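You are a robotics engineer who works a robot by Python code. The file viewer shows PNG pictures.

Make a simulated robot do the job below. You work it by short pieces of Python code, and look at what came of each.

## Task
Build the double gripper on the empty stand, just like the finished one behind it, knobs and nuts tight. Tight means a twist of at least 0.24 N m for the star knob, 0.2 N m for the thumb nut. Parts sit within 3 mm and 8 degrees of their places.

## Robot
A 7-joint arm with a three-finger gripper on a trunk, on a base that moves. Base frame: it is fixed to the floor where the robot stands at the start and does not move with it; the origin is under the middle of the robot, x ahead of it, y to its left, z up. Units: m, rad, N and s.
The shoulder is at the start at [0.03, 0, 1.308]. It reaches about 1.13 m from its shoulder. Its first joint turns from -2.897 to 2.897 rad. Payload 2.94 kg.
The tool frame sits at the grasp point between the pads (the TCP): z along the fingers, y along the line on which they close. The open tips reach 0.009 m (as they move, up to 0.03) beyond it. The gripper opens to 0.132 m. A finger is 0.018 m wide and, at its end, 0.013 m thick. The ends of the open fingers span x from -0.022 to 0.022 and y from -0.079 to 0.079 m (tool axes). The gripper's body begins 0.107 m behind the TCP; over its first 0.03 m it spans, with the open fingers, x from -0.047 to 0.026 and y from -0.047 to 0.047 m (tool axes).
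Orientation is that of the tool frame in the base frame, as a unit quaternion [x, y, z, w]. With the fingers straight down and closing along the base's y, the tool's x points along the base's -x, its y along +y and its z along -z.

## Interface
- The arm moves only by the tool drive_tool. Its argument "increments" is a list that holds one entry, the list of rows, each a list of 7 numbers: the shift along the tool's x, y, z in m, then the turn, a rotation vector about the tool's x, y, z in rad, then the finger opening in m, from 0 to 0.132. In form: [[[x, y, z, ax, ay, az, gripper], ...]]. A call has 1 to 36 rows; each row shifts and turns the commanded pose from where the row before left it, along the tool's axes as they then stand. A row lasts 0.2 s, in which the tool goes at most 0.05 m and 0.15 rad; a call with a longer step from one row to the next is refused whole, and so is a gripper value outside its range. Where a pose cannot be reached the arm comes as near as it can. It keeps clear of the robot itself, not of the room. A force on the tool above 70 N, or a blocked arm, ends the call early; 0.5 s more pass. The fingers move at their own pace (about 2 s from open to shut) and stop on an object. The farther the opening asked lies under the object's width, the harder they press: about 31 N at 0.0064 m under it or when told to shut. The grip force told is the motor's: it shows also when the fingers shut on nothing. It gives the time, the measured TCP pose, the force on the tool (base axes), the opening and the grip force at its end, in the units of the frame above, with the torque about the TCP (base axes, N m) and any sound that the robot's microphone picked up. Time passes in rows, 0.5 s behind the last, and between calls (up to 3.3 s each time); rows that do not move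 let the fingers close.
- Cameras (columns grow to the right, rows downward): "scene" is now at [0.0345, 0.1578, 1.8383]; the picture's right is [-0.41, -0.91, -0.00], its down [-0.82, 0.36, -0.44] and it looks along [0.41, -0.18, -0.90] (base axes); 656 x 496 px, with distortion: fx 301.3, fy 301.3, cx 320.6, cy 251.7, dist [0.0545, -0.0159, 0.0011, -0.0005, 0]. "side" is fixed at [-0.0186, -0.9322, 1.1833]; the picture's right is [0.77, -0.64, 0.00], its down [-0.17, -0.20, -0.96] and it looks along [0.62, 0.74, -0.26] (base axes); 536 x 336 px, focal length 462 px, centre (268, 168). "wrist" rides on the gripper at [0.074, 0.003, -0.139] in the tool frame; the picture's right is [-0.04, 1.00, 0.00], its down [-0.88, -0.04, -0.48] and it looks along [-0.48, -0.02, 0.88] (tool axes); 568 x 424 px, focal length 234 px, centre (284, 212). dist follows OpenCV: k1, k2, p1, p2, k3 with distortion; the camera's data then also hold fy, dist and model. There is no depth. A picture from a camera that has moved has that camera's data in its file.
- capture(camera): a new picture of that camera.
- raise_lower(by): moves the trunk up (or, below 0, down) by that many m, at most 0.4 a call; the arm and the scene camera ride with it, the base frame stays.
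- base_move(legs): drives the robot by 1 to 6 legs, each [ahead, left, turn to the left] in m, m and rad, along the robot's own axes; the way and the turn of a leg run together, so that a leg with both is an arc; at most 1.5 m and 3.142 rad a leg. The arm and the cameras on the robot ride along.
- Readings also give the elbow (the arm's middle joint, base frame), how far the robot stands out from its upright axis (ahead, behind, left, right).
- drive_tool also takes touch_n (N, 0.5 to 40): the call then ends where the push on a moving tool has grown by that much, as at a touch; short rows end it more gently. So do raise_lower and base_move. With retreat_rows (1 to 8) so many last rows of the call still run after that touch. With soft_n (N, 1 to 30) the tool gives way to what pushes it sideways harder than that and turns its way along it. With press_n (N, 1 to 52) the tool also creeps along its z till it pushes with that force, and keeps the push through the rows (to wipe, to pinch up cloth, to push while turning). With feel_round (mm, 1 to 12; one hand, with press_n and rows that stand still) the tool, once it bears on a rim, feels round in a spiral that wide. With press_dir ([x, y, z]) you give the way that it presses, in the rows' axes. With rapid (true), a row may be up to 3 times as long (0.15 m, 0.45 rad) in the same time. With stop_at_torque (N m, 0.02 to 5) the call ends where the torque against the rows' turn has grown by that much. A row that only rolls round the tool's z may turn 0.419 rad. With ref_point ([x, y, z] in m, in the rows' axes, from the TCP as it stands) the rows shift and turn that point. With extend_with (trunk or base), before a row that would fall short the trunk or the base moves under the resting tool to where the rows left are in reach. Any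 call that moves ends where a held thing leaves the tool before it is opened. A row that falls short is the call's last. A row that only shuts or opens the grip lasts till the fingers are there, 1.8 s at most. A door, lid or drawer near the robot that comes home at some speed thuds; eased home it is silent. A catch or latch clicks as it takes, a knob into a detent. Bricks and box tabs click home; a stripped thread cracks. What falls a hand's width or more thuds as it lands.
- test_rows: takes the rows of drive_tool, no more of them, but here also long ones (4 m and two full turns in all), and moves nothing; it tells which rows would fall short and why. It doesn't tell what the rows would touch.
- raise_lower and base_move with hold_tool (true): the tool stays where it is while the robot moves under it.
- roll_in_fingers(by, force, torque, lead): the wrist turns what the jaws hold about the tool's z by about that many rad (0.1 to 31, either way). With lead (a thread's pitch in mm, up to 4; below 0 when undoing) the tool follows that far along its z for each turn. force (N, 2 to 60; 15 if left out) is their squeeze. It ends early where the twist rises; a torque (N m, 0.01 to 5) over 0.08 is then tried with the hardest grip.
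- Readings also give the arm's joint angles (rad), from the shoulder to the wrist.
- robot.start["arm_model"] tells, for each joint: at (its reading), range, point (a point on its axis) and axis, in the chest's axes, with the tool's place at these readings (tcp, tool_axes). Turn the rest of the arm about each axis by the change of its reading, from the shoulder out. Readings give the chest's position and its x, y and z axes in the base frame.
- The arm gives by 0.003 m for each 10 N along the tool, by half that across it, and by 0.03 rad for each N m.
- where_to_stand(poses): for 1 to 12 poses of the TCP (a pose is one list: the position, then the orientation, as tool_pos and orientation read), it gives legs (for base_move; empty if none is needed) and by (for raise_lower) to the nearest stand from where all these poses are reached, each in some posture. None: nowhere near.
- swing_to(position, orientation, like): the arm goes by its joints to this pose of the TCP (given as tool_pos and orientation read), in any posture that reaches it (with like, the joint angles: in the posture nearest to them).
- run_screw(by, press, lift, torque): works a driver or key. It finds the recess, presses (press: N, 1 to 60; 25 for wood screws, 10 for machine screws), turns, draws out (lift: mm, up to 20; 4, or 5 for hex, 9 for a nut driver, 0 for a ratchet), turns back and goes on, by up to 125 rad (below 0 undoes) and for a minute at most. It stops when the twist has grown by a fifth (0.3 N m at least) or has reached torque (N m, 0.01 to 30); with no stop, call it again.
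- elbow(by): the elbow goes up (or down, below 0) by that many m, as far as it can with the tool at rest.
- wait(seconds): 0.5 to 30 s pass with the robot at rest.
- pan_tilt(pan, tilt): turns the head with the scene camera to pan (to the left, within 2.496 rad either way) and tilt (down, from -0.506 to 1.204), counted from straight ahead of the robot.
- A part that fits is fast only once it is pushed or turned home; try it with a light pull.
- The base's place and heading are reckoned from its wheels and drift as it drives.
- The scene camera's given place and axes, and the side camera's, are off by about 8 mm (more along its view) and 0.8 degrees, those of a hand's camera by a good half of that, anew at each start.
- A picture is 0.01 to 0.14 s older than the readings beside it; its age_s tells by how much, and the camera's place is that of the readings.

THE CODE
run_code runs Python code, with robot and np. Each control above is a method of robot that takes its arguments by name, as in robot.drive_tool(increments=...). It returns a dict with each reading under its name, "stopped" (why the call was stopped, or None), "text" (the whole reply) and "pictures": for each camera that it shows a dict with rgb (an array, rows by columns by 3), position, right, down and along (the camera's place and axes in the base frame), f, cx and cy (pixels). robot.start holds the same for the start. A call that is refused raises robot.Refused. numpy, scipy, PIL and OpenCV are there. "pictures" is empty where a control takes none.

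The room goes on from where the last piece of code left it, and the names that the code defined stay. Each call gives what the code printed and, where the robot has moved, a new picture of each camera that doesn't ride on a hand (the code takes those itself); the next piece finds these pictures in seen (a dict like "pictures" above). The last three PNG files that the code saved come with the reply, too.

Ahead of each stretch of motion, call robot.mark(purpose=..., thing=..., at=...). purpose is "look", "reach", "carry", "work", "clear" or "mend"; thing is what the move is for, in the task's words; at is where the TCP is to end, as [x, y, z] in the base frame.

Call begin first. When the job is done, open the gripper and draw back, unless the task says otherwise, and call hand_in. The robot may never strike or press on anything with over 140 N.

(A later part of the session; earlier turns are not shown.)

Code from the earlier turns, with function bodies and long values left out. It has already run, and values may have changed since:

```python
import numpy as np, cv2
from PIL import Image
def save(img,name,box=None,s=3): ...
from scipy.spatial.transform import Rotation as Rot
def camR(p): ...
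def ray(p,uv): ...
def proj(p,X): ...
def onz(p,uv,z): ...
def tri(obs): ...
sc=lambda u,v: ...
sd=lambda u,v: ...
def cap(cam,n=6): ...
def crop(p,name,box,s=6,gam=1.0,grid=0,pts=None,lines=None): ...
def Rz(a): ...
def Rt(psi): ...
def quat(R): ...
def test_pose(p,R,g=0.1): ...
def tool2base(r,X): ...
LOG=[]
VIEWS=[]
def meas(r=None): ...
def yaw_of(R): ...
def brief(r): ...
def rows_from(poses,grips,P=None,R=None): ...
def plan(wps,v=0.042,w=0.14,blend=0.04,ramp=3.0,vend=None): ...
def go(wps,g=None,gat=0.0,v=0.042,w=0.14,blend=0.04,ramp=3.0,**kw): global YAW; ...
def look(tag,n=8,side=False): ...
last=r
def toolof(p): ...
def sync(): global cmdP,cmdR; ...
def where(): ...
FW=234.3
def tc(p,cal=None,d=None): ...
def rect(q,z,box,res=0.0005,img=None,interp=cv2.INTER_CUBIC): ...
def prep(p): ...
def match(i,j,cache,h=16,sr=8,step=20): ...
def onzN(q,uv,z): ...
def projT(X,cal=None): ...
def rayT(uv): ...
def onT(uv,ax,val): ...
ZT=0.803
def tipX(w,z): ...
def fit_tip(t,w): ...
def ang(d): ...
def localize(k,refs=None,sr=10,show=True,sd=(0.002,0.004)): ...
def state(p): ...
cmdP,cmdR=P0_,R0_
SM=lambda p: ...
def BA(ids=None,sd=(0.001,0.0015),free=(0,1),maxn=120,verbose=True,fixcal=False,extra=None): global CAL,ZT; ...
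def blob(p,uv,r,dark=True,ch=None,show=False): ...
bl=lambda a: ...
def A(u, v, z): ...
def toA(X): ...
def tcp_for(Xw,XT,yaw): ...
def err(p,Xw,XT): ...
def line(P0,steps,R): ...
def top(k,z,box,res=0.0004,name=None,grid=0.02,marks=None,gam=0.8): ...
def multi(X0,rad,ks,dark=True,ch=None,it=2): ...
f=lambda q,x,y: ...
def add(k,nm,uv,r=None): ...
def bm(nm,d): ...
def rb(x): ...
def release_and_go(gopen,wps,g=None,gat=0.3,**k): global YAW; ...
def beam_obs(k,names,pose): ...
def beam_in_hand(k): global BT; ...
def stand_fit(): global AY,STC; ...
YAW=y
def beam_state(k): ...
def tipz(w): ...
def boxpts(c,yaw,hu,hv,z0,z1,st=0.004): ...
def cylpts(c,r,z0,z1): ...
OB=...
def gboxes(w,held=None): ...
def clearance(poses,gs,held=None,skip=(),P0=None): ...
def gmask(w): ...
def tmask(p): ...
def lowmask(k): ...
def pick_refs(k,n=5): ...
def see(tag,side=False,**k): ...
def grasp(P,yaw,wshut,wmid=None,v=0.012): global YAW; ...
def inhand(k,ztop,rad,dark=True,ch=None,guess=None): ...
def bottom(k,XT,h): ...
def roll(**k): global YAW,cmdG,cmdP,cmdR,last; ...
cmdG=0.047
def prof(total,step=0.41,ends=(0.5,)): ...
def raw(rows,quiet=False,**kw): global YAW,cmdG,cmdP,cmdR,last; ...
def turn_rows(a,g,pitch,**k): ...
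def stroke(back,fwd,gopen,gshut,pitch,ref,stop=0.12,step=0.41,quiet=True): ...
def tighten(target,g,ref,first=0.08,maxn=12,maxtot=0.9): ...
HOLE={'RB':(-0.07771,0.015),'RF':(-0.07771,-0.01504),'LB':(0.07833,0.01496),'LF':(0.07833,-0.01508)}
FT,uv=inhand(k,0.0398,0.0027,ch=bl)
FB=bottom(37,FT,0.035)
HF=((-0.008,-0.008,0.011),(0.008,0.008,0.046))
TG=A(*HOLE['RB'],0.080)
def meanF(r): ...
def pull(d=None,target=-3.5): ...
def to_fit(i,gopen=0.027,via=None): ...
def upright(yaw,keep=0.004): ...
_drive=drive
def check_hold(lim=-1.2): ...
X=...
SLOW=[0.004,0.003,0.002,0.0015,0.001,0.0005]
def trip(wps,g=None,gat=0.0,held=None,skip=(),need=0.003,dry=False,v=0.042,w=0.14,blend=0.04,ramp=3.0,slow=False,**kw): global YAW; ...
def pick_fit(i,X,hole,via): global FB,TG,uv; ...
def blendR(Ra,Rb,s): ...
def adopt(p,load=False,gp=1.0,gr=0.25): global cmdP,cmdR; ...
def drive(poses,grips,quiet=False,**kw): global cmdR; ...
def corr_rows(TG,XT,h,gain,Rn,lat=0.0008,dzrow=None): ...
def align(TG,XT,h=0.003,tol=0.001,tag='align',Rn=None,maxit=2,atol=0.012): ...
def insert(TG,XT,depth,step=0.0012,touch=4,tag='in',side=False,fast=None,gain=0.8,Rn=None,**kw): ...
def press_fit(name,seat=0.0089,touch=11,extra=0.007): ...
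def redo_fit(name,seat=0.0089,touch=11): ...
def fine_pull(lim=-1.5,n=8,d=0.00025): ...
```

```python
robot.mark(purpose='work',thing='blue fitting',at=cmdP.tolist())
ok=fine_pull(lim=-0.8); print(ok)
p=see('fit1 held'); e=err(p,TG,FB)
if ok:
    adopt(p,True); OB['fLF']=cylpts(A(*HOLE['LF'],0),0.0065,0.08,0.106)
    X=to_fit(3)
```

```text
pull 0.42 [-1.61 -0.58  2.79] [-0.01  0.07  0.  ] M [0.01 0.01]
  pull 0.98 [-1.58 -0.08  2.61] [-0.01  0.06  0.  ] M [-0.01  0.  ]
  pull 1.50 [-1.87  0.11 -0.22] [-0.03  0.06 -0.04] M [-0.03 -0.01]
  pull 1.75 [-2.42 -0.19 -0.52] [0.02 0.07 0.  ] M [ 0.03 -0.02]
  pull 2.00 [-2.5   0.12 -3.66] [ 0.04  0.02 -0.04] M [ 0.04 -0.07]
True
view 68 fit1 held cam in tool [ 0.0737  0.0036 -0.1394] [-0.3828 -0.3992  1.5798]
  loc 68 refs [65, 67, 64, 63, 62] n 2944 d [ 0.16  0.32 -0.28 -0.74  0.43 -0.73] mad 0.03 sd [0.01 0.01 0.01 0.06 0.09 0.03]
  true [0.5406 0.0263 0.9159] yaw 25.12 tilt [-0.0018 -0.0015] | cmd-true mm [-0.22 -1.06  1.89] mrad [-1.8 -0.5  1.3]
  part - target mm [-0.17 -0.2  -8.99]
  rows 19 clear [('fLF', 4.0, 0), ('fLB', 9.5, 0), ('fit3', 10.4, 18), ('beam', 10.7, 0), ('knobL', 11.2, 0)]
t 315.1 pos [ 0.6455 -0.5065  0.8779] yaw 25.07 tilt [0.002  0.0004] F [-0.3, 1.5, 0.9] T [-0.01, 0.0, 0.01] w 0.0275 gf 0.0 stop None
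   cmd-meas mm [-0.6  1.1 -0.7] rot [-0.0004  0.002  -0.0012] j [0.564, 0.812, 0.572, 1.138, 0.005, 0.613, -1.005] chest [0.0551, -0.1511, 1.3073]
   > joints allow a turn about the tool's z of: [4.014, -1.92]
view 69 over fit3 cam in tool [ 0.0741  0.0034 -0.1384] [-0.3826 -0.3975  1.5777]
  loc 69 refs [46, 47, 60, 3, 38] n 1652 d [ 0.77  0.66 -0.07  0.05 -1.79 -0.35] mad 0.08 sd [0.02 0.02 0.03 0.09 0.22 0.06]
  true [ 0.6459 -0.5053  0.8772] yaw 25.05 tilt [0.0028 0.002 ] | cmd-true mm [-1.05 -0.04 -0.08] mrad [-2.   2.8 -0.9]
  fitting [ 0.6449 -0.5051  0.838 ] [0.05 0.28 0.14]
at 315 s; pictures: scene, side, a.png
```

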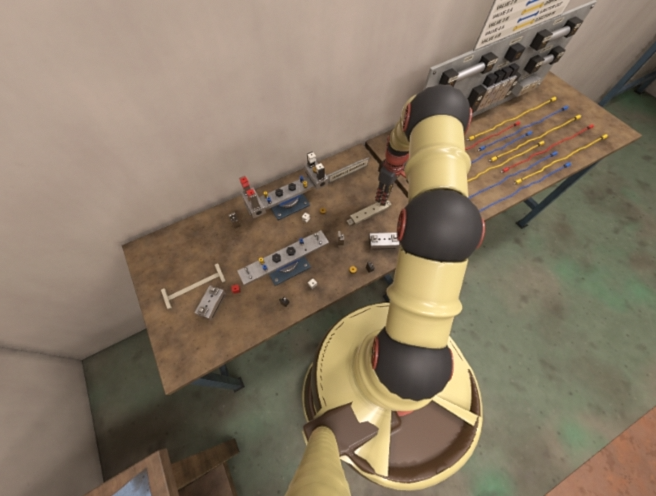

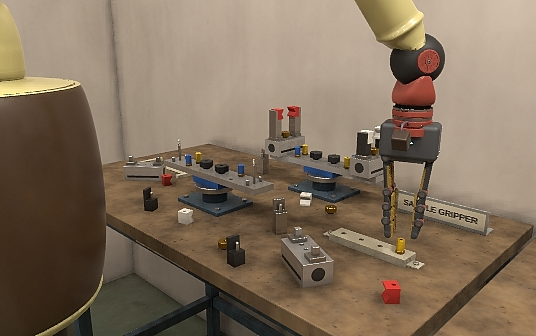

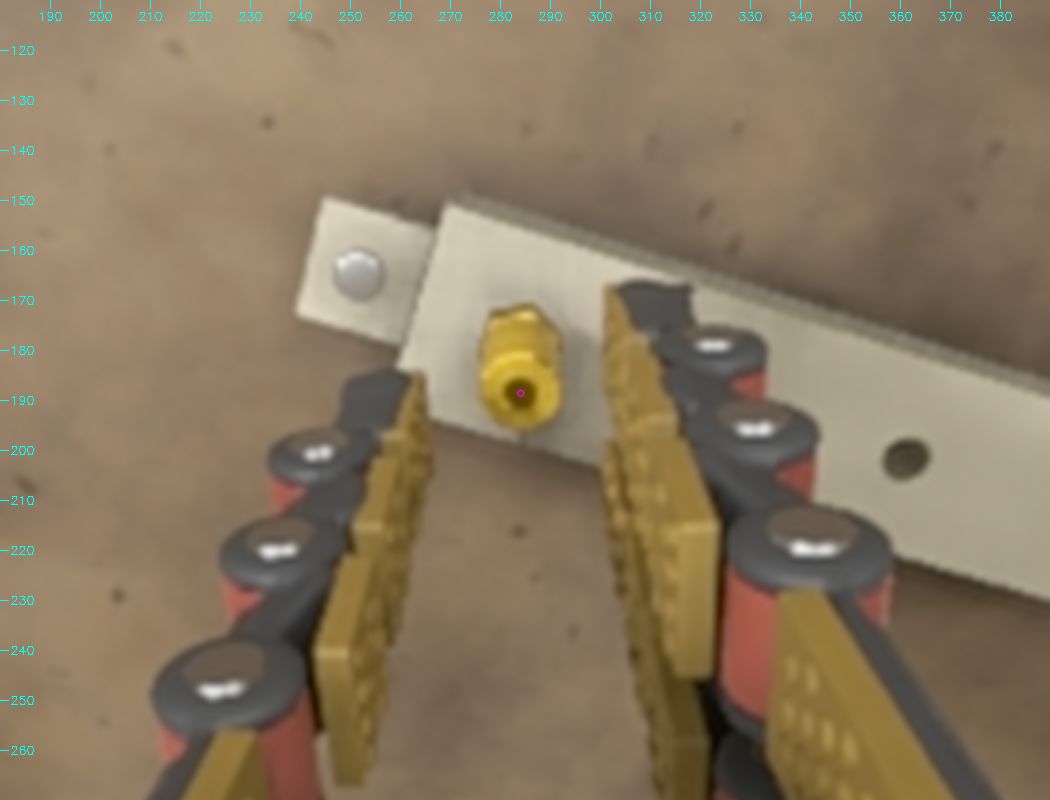

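```python
def check_hold(n=6):
    """unload the push until the hand just pulls; never a further jump once it is near zero"""
    F=np.array(last['wrist_force']); tot=0
    for i in range(n):
        s=0.0002 if i==0 else (0.0005 if F[2]>2 else 0.00035); tot+=s
        r=drive(line(cmdP,[s,0,0],cmdR),cmdG,quiet=True); F=meanF(r); print('  pull %.2f'%(tot*1e3),F,r['wrist_torque'])
        if 'pop' in r['text']: return False
        if F[2]<0.1: return True
_adopt=adopt
pick_fit(3,X,'RF',[(0.085,-0.08,0.065)])
```

```text
t 317.5 pos [ 0.645  -0.5068  0.8498] yaw 25.07 tilt [0.0015 0.0024] F [-0.3, -0.1, 0.5] T [0.01, 0.01, -0.02] w 0.0129 gf 30.7 stop None
   cmd-meas mm [ 0.1  1.3 -0.1] rot [-0.0019  0.0008 -0.0012] j [0.564, 0.864, 0.574, 1.107, 0.005, 0.592, -1.007] chest [0.0552, -0.1511, 1.3073]
   > joints allow a turn about the tool's z of: [4.014, -1.92]
view 70 fit3 gripped cam in tool [ 0.0722  0.0045 -0.1389] [-0.38   -0.3994  1.5781]
  loc 70 refs [69, 47, 46, 60, 3] n 1549 d [-0.22 -0.48  0.25  1.95 -0.44  0.75] mad 0.07 sd [0.02 0.01 0.02 0.09 0.24 0.06]
  true [ 0.6458 -0.5053  0.8499] yaw 25.06 tilt [0.0017 0.0033] | cmd-true mm [-0.66 -0.22 -0.21] mrad [-2.8  1.  -1.1]
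   blob [284.12 203.3    4.19   0.25  -0.02] mad 0.11
  in hand mm [ 0.47  0.57 11.91] uv [284.12 203.3 ]
  rows 23 clear [('beam', 6.3, 22), ('knobR', 9.5, 22), ('fRB', 10.8, 19), ('bstudR', 16.1, 12), ('flange', 31.2, 22)]
t 323.1 pos [ 0.5532 -0.1309  0.9303] yaw 25.07 tilt [0.002  0.0004] F [-0.4, 1.0, -0.8] T [-0.02, -0.02, 0.01] w 0.0126 gf 31.2 stop None
   cmd-meas mm [ 0.   1.5 -0.2] rot [-0.0004  0.002  -0.0012] j [-0.038, 0.33, 0.799, 1.674, 0.003, 0.332, -0.403] chest [0.0553, -0.1476, 1.3062]
   > joints allow a turn about the tool's z of: [3.316, -2.618]
view 71 fit3 pre cam in tool [ 0.0742  0.0048 -0.1395] [-0.3835 -0.3973  1.577 ]
  loc 71 refs [11, 43, 10, 39, 35] n 2898 d [ 0.41  0.33 -0.49 -1.33  0.07 -1.59] mad 0.06 sd [0.01 0.01 0.01 0.03 0.06 0.03]
  true [ 0.5526 -0.1287  0.9304] yaw 25.03 tilt [0.0012 0.0013] | cmd-true mm [ 0.67 -0.7  -0.3 ] mrad [-1.3  1.2 -0.5]
  part - target mm [-0.61  0.76  5.3 ]
  slip px [ 0.35 -0.23]
at 323 s; pictures: scene, side, a.png
```

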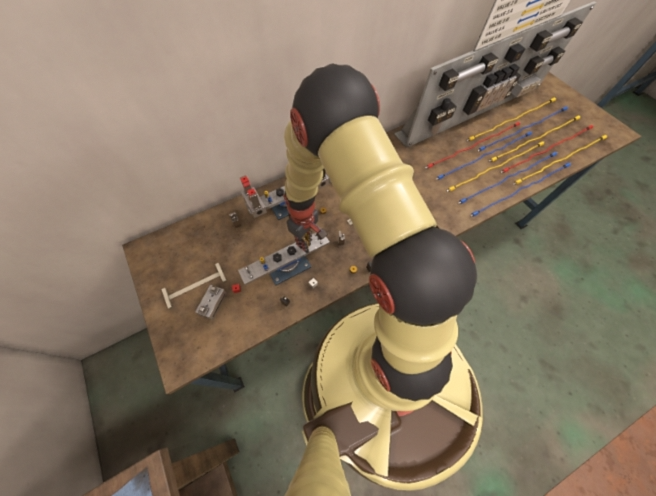

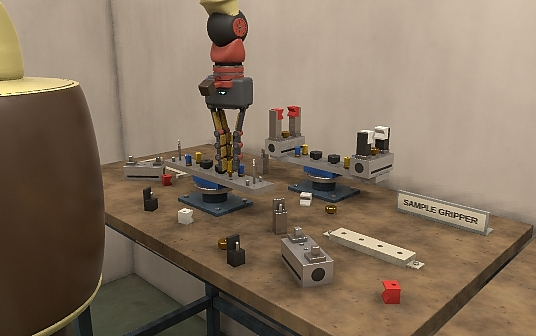

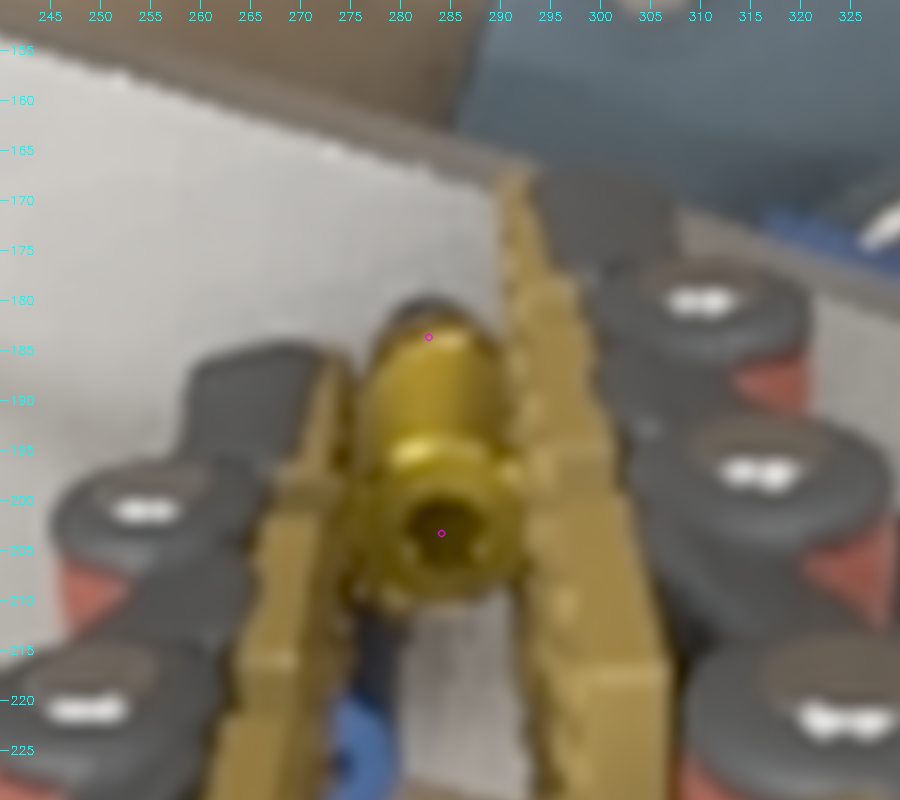

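```python
ok=press_fit('yellow fitting')
crop(VIEWS[-1],'a.png',(240,150,330,230),10,0.7,5,pts=[uv])
# the two modules, from pictures already taken
Image.fromarray(np.hstack([top(k,ZT+0.038,(0.44,0.55,-0.49,-0.355),0.0002,grid=0.01) for k in(2,8)])).save('b.png')
Image.fromarray(np.hstack([top(k,ZT+0.038,(0.47,0.59,0.18,0.31),0.0002,grid=0.01) for k in(9,27)])).save('c.png')
```

```text
t 326.9 pos [ 0.5544 -0.1308  0.916 ] yaw 24.96 tilt [-0.002  -0.0004] F [-0.3, -1.8, 3.7] T [0.04, 0.0, -0.07] w 0.0126 gf 30.7 stop stopped in row 17: the force on the tool changed by as much as was asked; the commanded pose now lies on the row's line, as far along as the tool got
   cmd-meas mm [-1.3  1.5 -6.8] rot [ 0.0008 -0.0023  0.0008] j [-0.037, 0.361, 0.808, 1.653, 0.005, 0.316, -0.407] chest [0.0549, -0.1476, 1.3061]
   > joints allow a turn about the tool's z of: [3.316, -2.618]
   > heard: snap
   > stopped in row 17: the force on the tool changed by as much as was asked; the commanded pose now lies on the row's line, as far along as the tool got
view 72 yellow fitting in cam in tool [ 0.0743  0.0052 -0.1385] [-0.3838 -0.3997  1.5766]
  loc 72 refs [71, 11, 43, 40, 10] n 3297 d [ 0.21 -0.82  0.57  0.64 -0.69 -0.48] mad 0.06 sd [0.01 0.01 0.01 0.03 0.06 0.03]
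  true [ 0.5536 -0.1295  0.9162] yaw 24.97 tilt [0.0002 0.0019] | cmd-true mm [ 0.82 -1.3  -0.16] mrad [-1.7  0.3  0.5]
  part - target mm [ 0.34 -0.   -8.91]
  snap True depth 8.91
  pull 0.20 [-0.95 -0.14  2.25] [0.01, 0.03, -0.04]
  pull 0.70 [-1.57 -0.81 -0.89] [0.04, -0.01, -0.02]
view 73 yellow fitting held cam in tool [ 0.0743  0.005  -0.1384] [-0.3849 -0.398   1.5768]
  loc 73 refs [72, 71, 11, 43, 40] n 3614 d [ 0.23 -0.88  0.61  0.68 -0.78 -0.45] mad 0.05 sd [0.01 0.01 0.01 0.03 0.05 0.02]
  true [ 0.5536 -0.1295  0.9162] yaw 24.99 tilt [-0.0004  0.0014] | cmd-true mm [ 0.81 -1.3   0.55] mrad [-1.3 -0.3  0.2]
  part - target mm [ 0.33 -0.02 -8.92]
  holds True
at 328 s; pictures: scene, side, a.png, b.png, c.png
```

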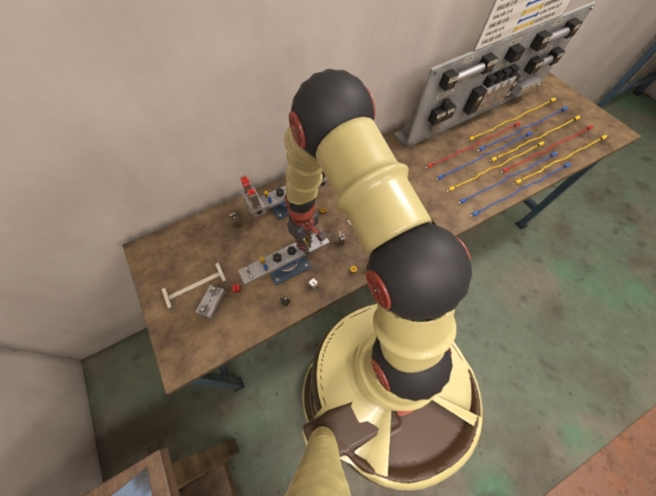

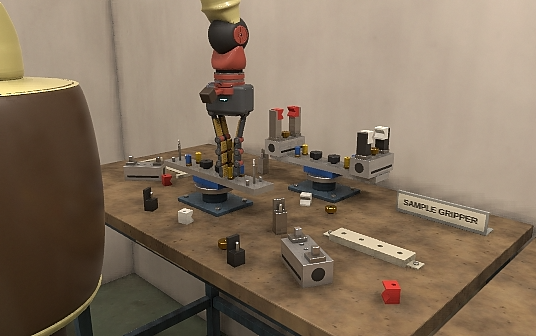

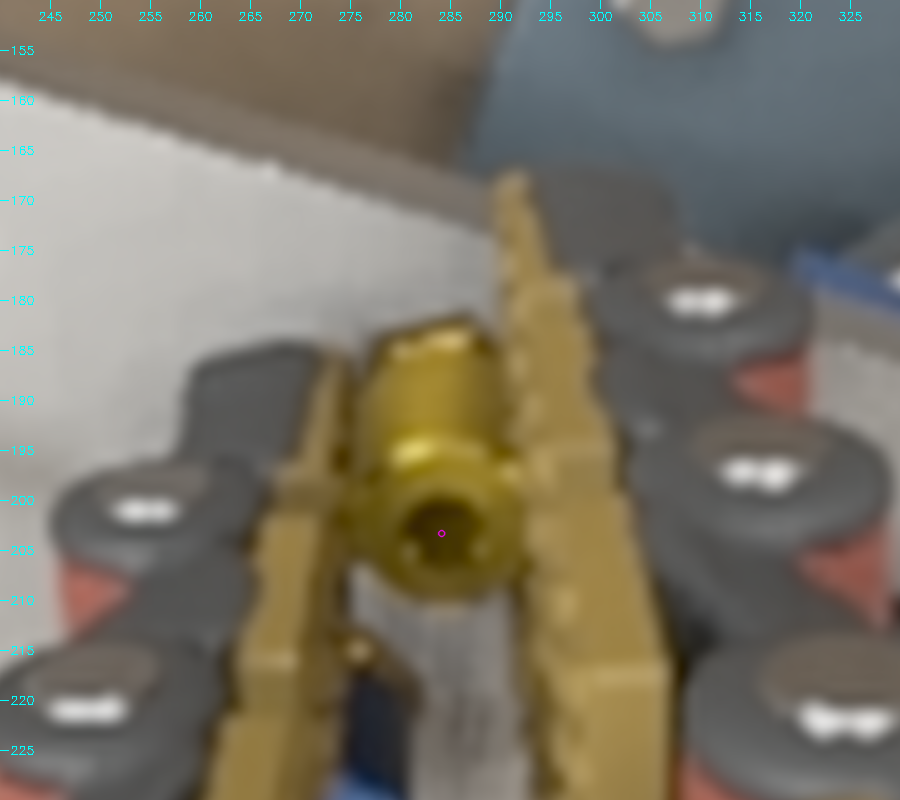

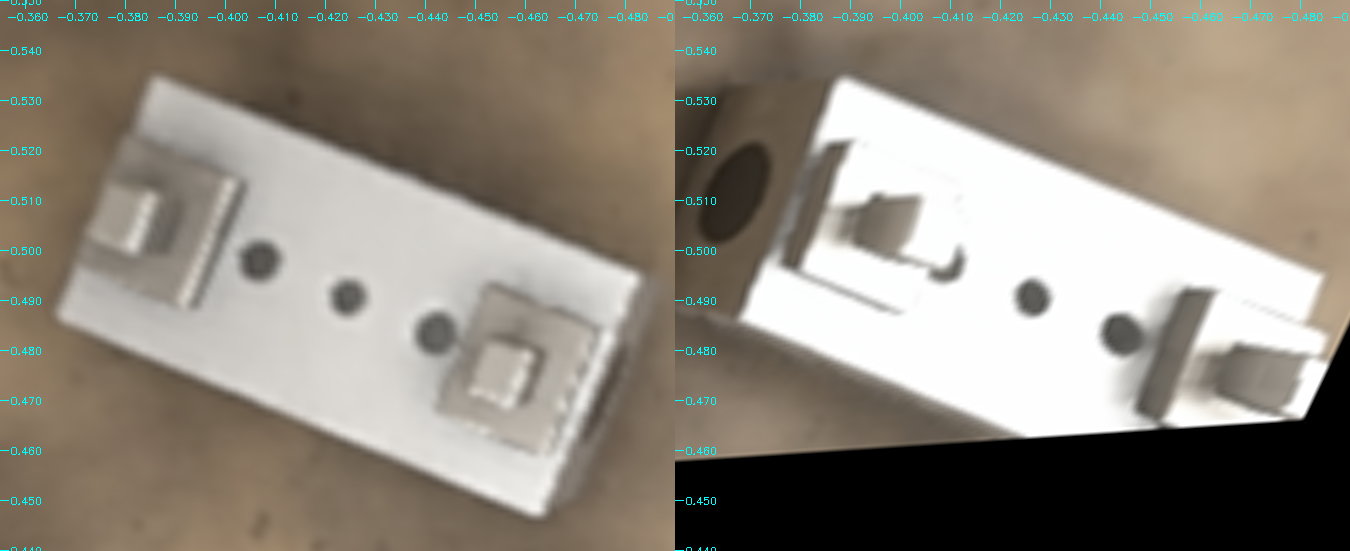

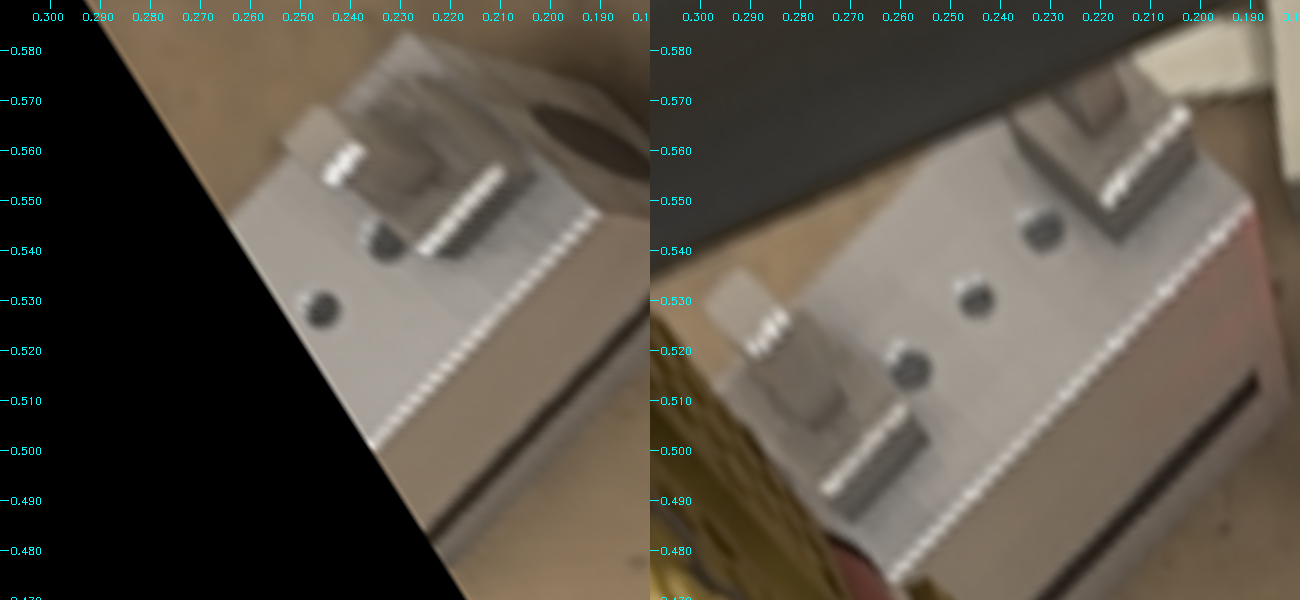

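```python
X,e=multi([0.4908,-0.4243,ZT+0.041],0.0035,[2,8]); print(X.round(4),X[2]-ZT,e); MODR=X
X,e=multi([0.528,0.243,ZT+0.041],0.0035,[9,27,21]); print(X.round(4),X[2]-ZT,e); MODL=X
def visible(k,X,m=14):
    q=tc(VIEWS[k]); uv=proj(q,X)[0]
    if (X-q['position'])@q['along']<0.05 or not(m<uv[0]<568-m and m<uv[1]<335-m): return None
    if gmask(VIEWS[k]['w'])[int(uv[1])-3:int(uv[1])+4,int(uv[0])-3:int(uv[0])+4].any(): return None
    return uv
def sheet(X,ks,name,half=14,s=9,extra=None,gam=0.8,cols=5):
    ims=[]
    for k in ks:
        q=tc(VIEWS[k]); uv=proj(q,X)[0]; c=np.round(uv).astype(int)
        im=crop(VIEWS[k],None,(c[0]-half,c[1]-half,c[0]+half,c[1]+half),s,gam,5,pts=[uv],lines=None if extra is None else [proj(q,l) for l in extra]); cv2.putText(im,str(k),(im.shape[1]-40,im.shape[0]-8),0,0.7,(0,255,0),2); ims.append(im)
    while len(ims)%cols: ims.append(ims[0]*0)
    Image.fromarray(np.vstack([np.hstack(ims[i:i+cols]) for i in range(0,len(ims),cols)])).save(name)
def ring(X,r,n=24): return np.array([X+r*np.array([np.cos(a),np.sin(a),0]) for a in np.linspace(0,2*np.pi,n+1)])
for nm,u in(('a.png',-0.1377),('b.png',0.1383)):
    X=A(u,0,0.139); ks=[k for k in range(21,len(VIEWS)) if visible(k,X) is not None]; print(ks)
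    ks=[ks[i] for i in sorted(set(np.linspace(0,len(ks)-1,10).astype(int)))]
    sheet(X,ks,nm,extra=[ring(X,0.003),np.array([X,A(u,0,0.08)])],s=11)
```

```text
[ 0.4906 -0.4251  0.8379] 0.039743111228151995 [array([-0.,  0.]), array([-0., -0.])]
[0.527  0.2438 0.8384] 0.0402636647738126 [array([ 1.4, -0.7]), array([0.5, 0. ]), array([-1.1, -1. ])]
[39, 40, 41, 42, 43, 44, 45, 71, 72, 73]
[33, 34, 35, 71, 72, 73]
at 328 s; pictures: a.png, b.png
```

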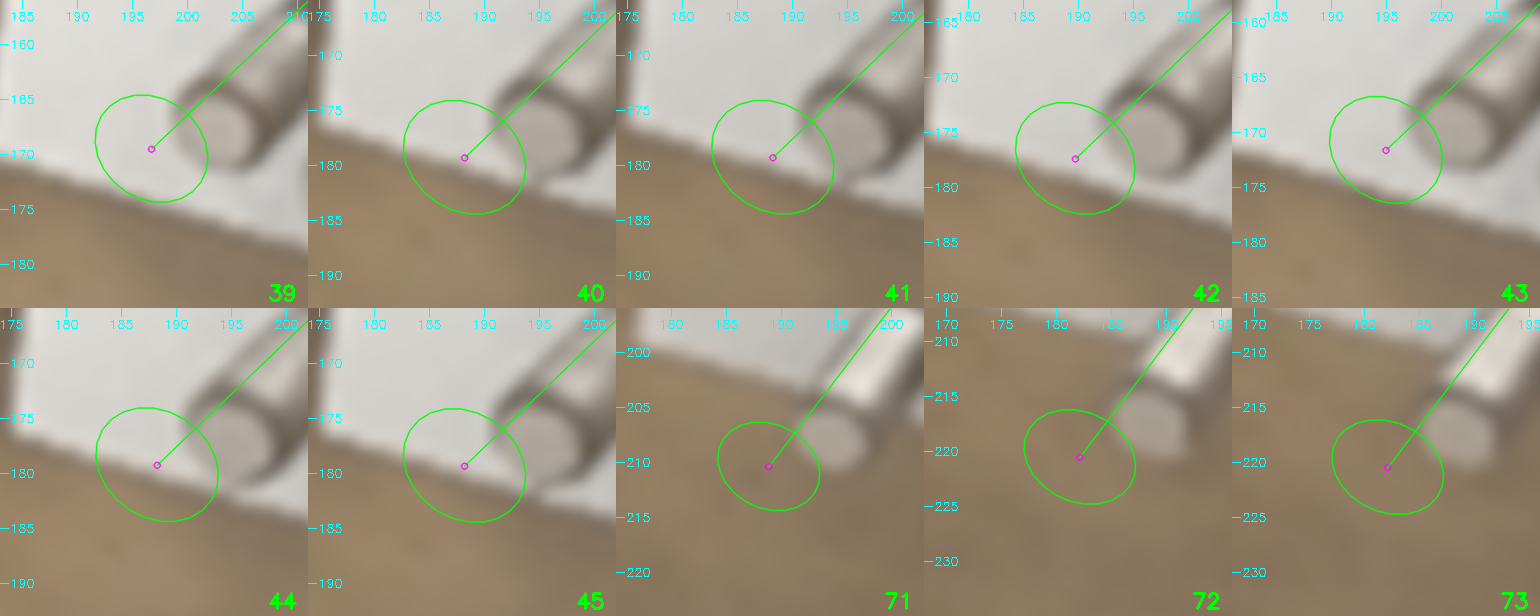

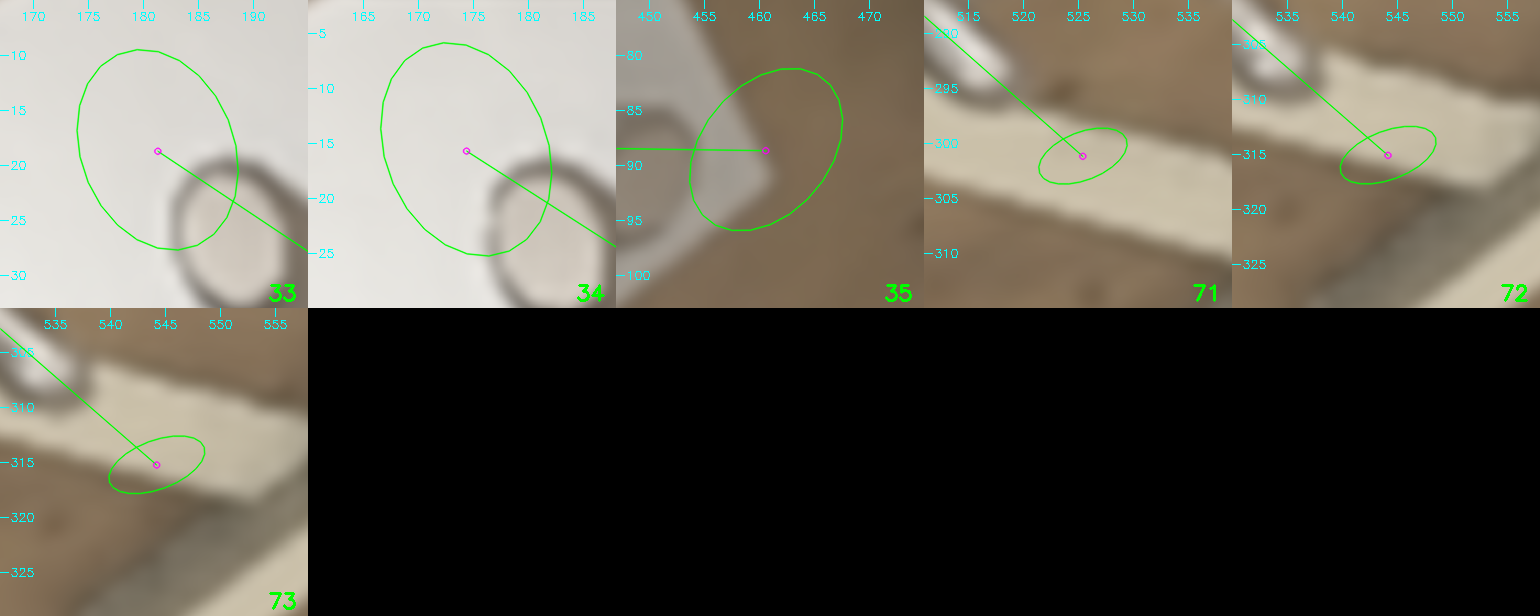

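```python
def triv(ob):
    X,e=tri([(tc(VIEWS[k]),np.array(uv)) for k,uv in ob]); print((toA(X)*1e3).round(2),[list(map(float,x)) for x in e]); return X
obR=[(39,(202.4,168.3)),(40,(195.1,177.6)),(43,(200.7,170.3)),(71,(194.2,208.5)),(72,(188.5,218)),(23,(627/2.5-.3,39/2.5-.3))]
obR=[(k,blob(VIEWS[k],uv,{23:4.6}.get(k,3.3),dark=False) if k<70 else uv) for k,uv in obR]
SR=triv(obR)
obL=[(33,blob(VIEWS[33],(188,26.3),5.8,dark=False)),(34,blob(VIEWS[34],(181.9,23.3),5.8,dark=False)),(35,blob(VIEWS[35],(447.5,90.7),5,dark=False))]
SL=triv(obL)
sheet(SR,[23,24,39,40,71],'a.png',extra=[ring(SR,0.003),ring(SR*[1,1,0]+[0,0,ZT+0.08],0.003)],s=11)
sheet(SL,[33,34,35,71,25],'b.png',extra=[ring(SL,0.003),ring(SL*[1,1,0]+[0,0,ZT+0.08],0.003)],s=11)
ims=[]
for k,S in((23,SR),(39,SR),(33,SL),(35,SL)):
    u=toA(S)[0]; ims.append(top(k,ZT+0.08,(S[0]-0.035,S[0]+0.035,S[1]-0.02,S[1]+0.02),0.0001,grid=0,marks=[ring(A(u,v,0.08),r) for v,r in((0,0.003),(0.019,0.004),(-0.019,0.004))])[:698,:398])
Image.fromarray(np.hstack(ims)).save('c.png')
```

```text
[-135.41   -0.38  135.19] [[-0.3, 0.5], [0.9, -0.4], [-0.5, 0.6], [0.2, -0.3], [-0.2, -0.1], [0.4, -0.2]]
[136.87  -0.57 131.13] [[0.6, 0.8], [0.7, 0.9], [1.4, -1.2]]
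at 328 s; pictures: a.png, b.png, c.png
```

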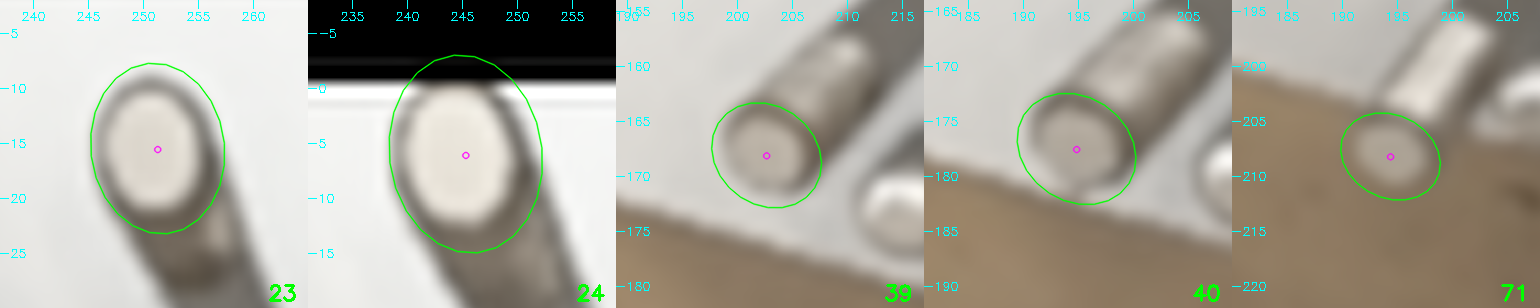

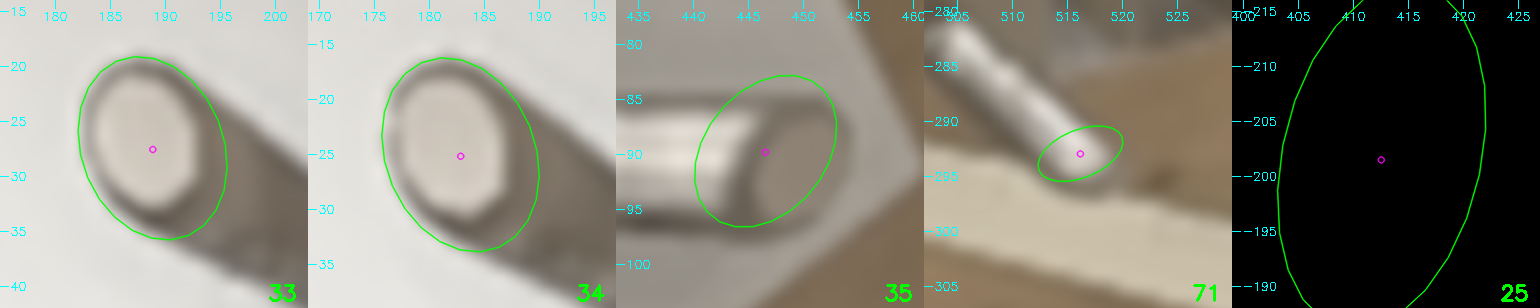

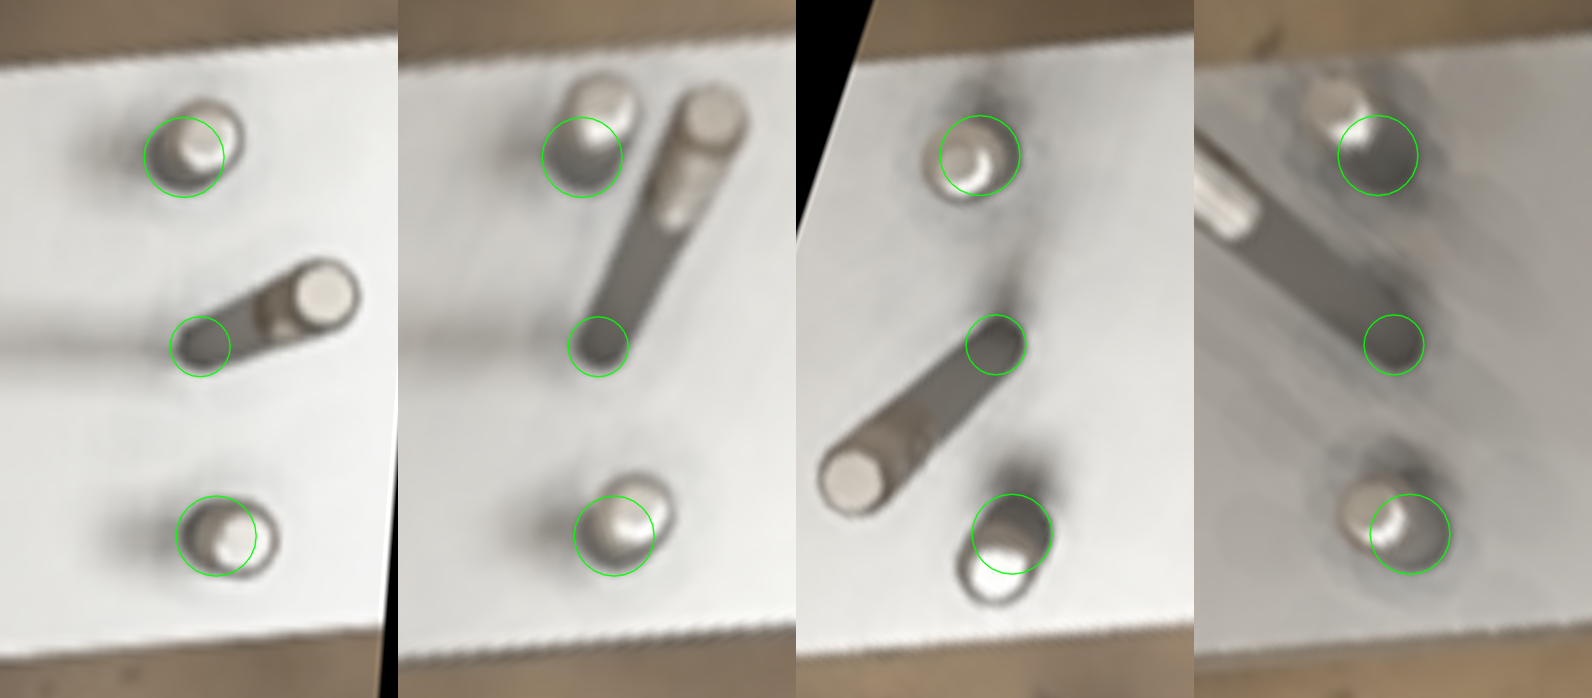

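```python
UE={'R':-0.1357,'L':0.1363}
for s in 'RL': OB['bstud'+s]=cylpts(A(UE[s],0,0),0.003,0.08,0.135)
OB['fRF']=cylpts(A(*HOLE['RF'],0),0.0065,0.08,0.106)
def modpts(c,psi,z0=0):
    R=Rz(np.radians(psi)); P=[boxpts(c,psi,0.0255,0.052,z0,z0+0.04)]
    for s in(-1,1):
        cc=np.array(c[:2])+R[:2,0]*s*0.038; P+=[boxpts(cc,psi,0.014,0.012,z0+0.04,z0+0.046),boxpts(cc,psi,0.006,0.006,z0+0.046,z0+0.058)]
    return np.vstack(P)
OB['modR']=modpts(MODR,67.7); OB['modL']=modpts(MODL,-43)
adopt(VIEWS[-1],True)
robot.mark(purpose='clear',thing='yellow fitting',at=(cmdP+[0,0,0.05]).tolist())
drive([(cmdP,cmdR)],0.023,quiet=True)
K=np.array([MODR[0],MODR[1],ZT+0.0454])
robot.mark(purpose='reach',thing='gripper module',at=K.tolist())
trip([(cmdP+[0,0,0.075],25),([0.50,-0.36,0.985],62),(K+[0,0,0.09],67.7),(K+[0,0,0.036],67.7)],g=0.068,gat=0.25,blend=0.03,need=0.002)
p=see('over modR',side=True)
save(p['rgb'],'a.png',None,2.5)
```

```text
rows 14 clear [('knobR', 3.7, 0), ('fRF', 4.4, 0), ('fRB', 9.6, 0), ('beam', 10.3, 0), ('modR', 14.0, 13)]
t 333.1 pos [ 0.4916 -0.426   0.8788] yaw 67.73 tilt [0.0011 0.0056] F [-0.7, -0.1, 0.2] T [0.0, 0.04, -0.03] w 0.0679 gf 0.1 stop None
   cmd-meas mm [-1.   0.9  0.8] rot [-0.0056  0.0011 -0.0005] j [0.595, 0.471, 0.808, 1.555, 0.012, 0.304, -1.791] chest [0.0531, -0.1511, 1.3064]
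   > joints allow a turn about the tool's z of: [4.712, -1.222]
view 74 over modR cam in tool [ 0.0733  0.0035 -0.1393] [-0.3793 -0.3986  1.5756]
  loc 74 refs [59, 2, 46, 4, 69] n 896 d [-0.13  0.09  0.42  0.47  0.55 -0.63] mad 0.08 sd [0.02 0.03 0.04 0.2  0.15 0.11]
  true [ 0.4912 -0.4253  0.8794] yaw 67.79 tilt [0.0013 0.0041] | cmd-true mm [-0.65  0.18  0.14] mrad [-4.1  1.3 -1.5]
at 333 s; pictures: scene, side, a.png
```

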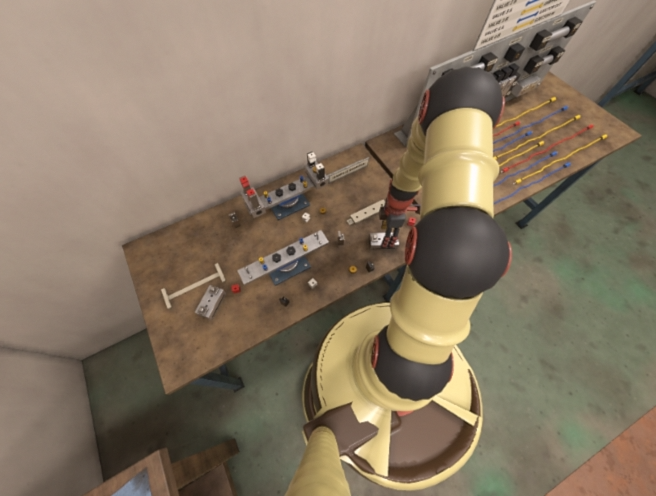

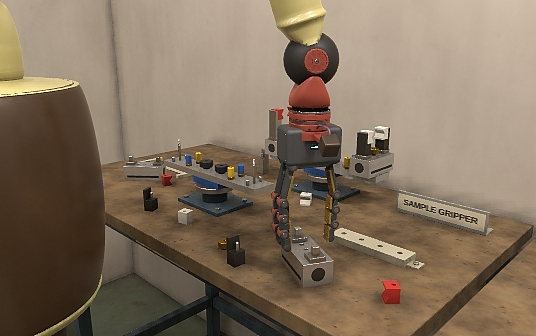

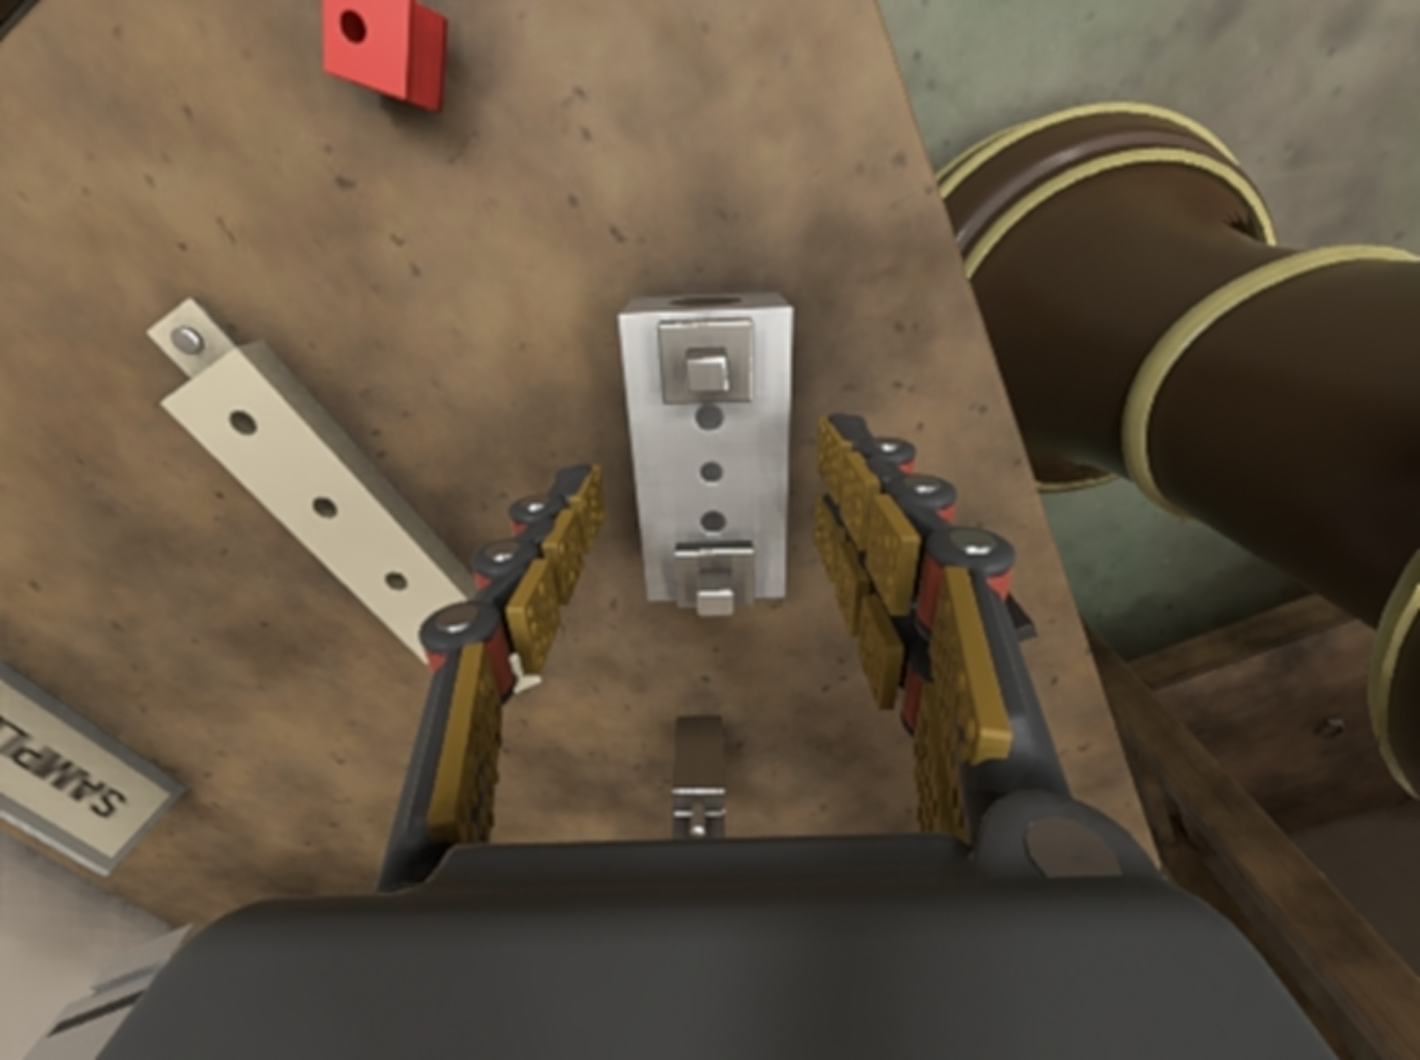

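```python
MH=0.040
def mod_holes(k,c,psi,z):
    q=tc(VIEWS[k]); out=[];uvs=[]
    for s,rad in((-1,0.0042),(0,0.0035),(1,0.0042)):
        X=np.r_[c[:2],z]+Rz(np.radians(psi))[:,0]*s*0.019; uv=proj(q,X)[0]
        uv=blob(VIEWS[k],uv,rad*0.95*FW/((X-q['position'])@q['along'])); uvs.append(uv); out.append(onz(q,uv,z))
    out=np.array(out); d=out[2]-out[0]; psi=np.degrees(np.arctan2(d[1],d[0])); c=out.mean(0)
    print('  module',c.round(4),'psi %.2f'%psi,'span %.2f'%(np.linalg.norm(d)*1e3),'mid off',((out[1]-c)*1e3).round(2)); return c,psi,np.array(uvs)
print(multi(MODR,0.0035,[2,8,74]))
c,psi,_=mod_holes(74,MODR,67.7,ZT+MH)
def pick_mod(c,psi):
    global MT,MB,MD,muv
    adopt(VIEWS[-1]); R=upright(psi,0.002)
    grasp(np.r_[c[:2],ZT+0.0454],R,0.040,wmid=0.064,v=0.012)
    p=see('module gripped'); k=len(VIEWS)-1; q=tc(p)
    c2,psi2,muv=mod_holes(k,c,psi,ZT+MH)
    MT=(c2-q['P'])@q['R']; MB=bottom(k,MT,MH); MD=q['R'].T@Rt(psi2)   # module frame in the tool frame
    print('  in hand',(MT*1e3).round(2),(MB*1e3).round(2),(Rot.from_matrix(MD).as_rotvec()*1e3).round(1))
    crop(p,'a.png',(215,100,355,275),6,0.8,10,pts=muv)
pick_mod(c,psi)
```

```text
(array([ 0.4906031 , -0.4251292 ,  0.83792403]), [array([-0.,  0.]), array([-0., -0.]), array([ 0., -0.])])
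  module [ 0.4906 -0.4253  0.8382] psi 67.62 span 37.93 mid off [0.01 0.03 0.  ]
t 335.6 pos [ 0.4898 -0.4258  0.8443] yaw 67.73 tilt [0.0033 0.0022] F [0.5, 1.0, 0.0] T [-0.01, 0.02, -0.01] w 0.0519 gf 30.5 stop None
   cmd-meas mm [ 0.8  0.5 -0.7] rot [-0.0012  0.003  -0.0018] j [0.599, 0.545, 0.827, 1.506, 0.023, 0.258, -1.805] chest [0.0531, -0.1512, 1.3064]
   > joints allow a turn about the tool's z of: [4.712, -1.222]
view 75 module gripped cam in tool [ 0.0725  0.0032 -0.1391] [-0.3831 -0.3986  1.5757]
  loc 75 refs [74, 46, 2, 3, 69] n 878 d [ 0.15 -1.87 -0.48  0.82 -1.11 -0.51] mad 0.07 sd [0.02 0.02 0.03 0.2  0.12 0.1 ]
  true [ 0.4901 -0.426   0.844 ] yaw 67.80 tilt [0.0039 0.0042] | cmd-true mm [ 0.45  0.74 -0.47] mrad [-3.2  3.6 -3. ]
  module [ 0.4906 -0.4253  0.8382] psi 67.70 span 38.00 mid off [0.06 0.03 0.  ]
  in hand [-0.79 -0.12  5.88] [-0.58 -0.04 45.88] [-2.   5.4  1.6]
at 336 s; pictures: scene, side, a.png
```

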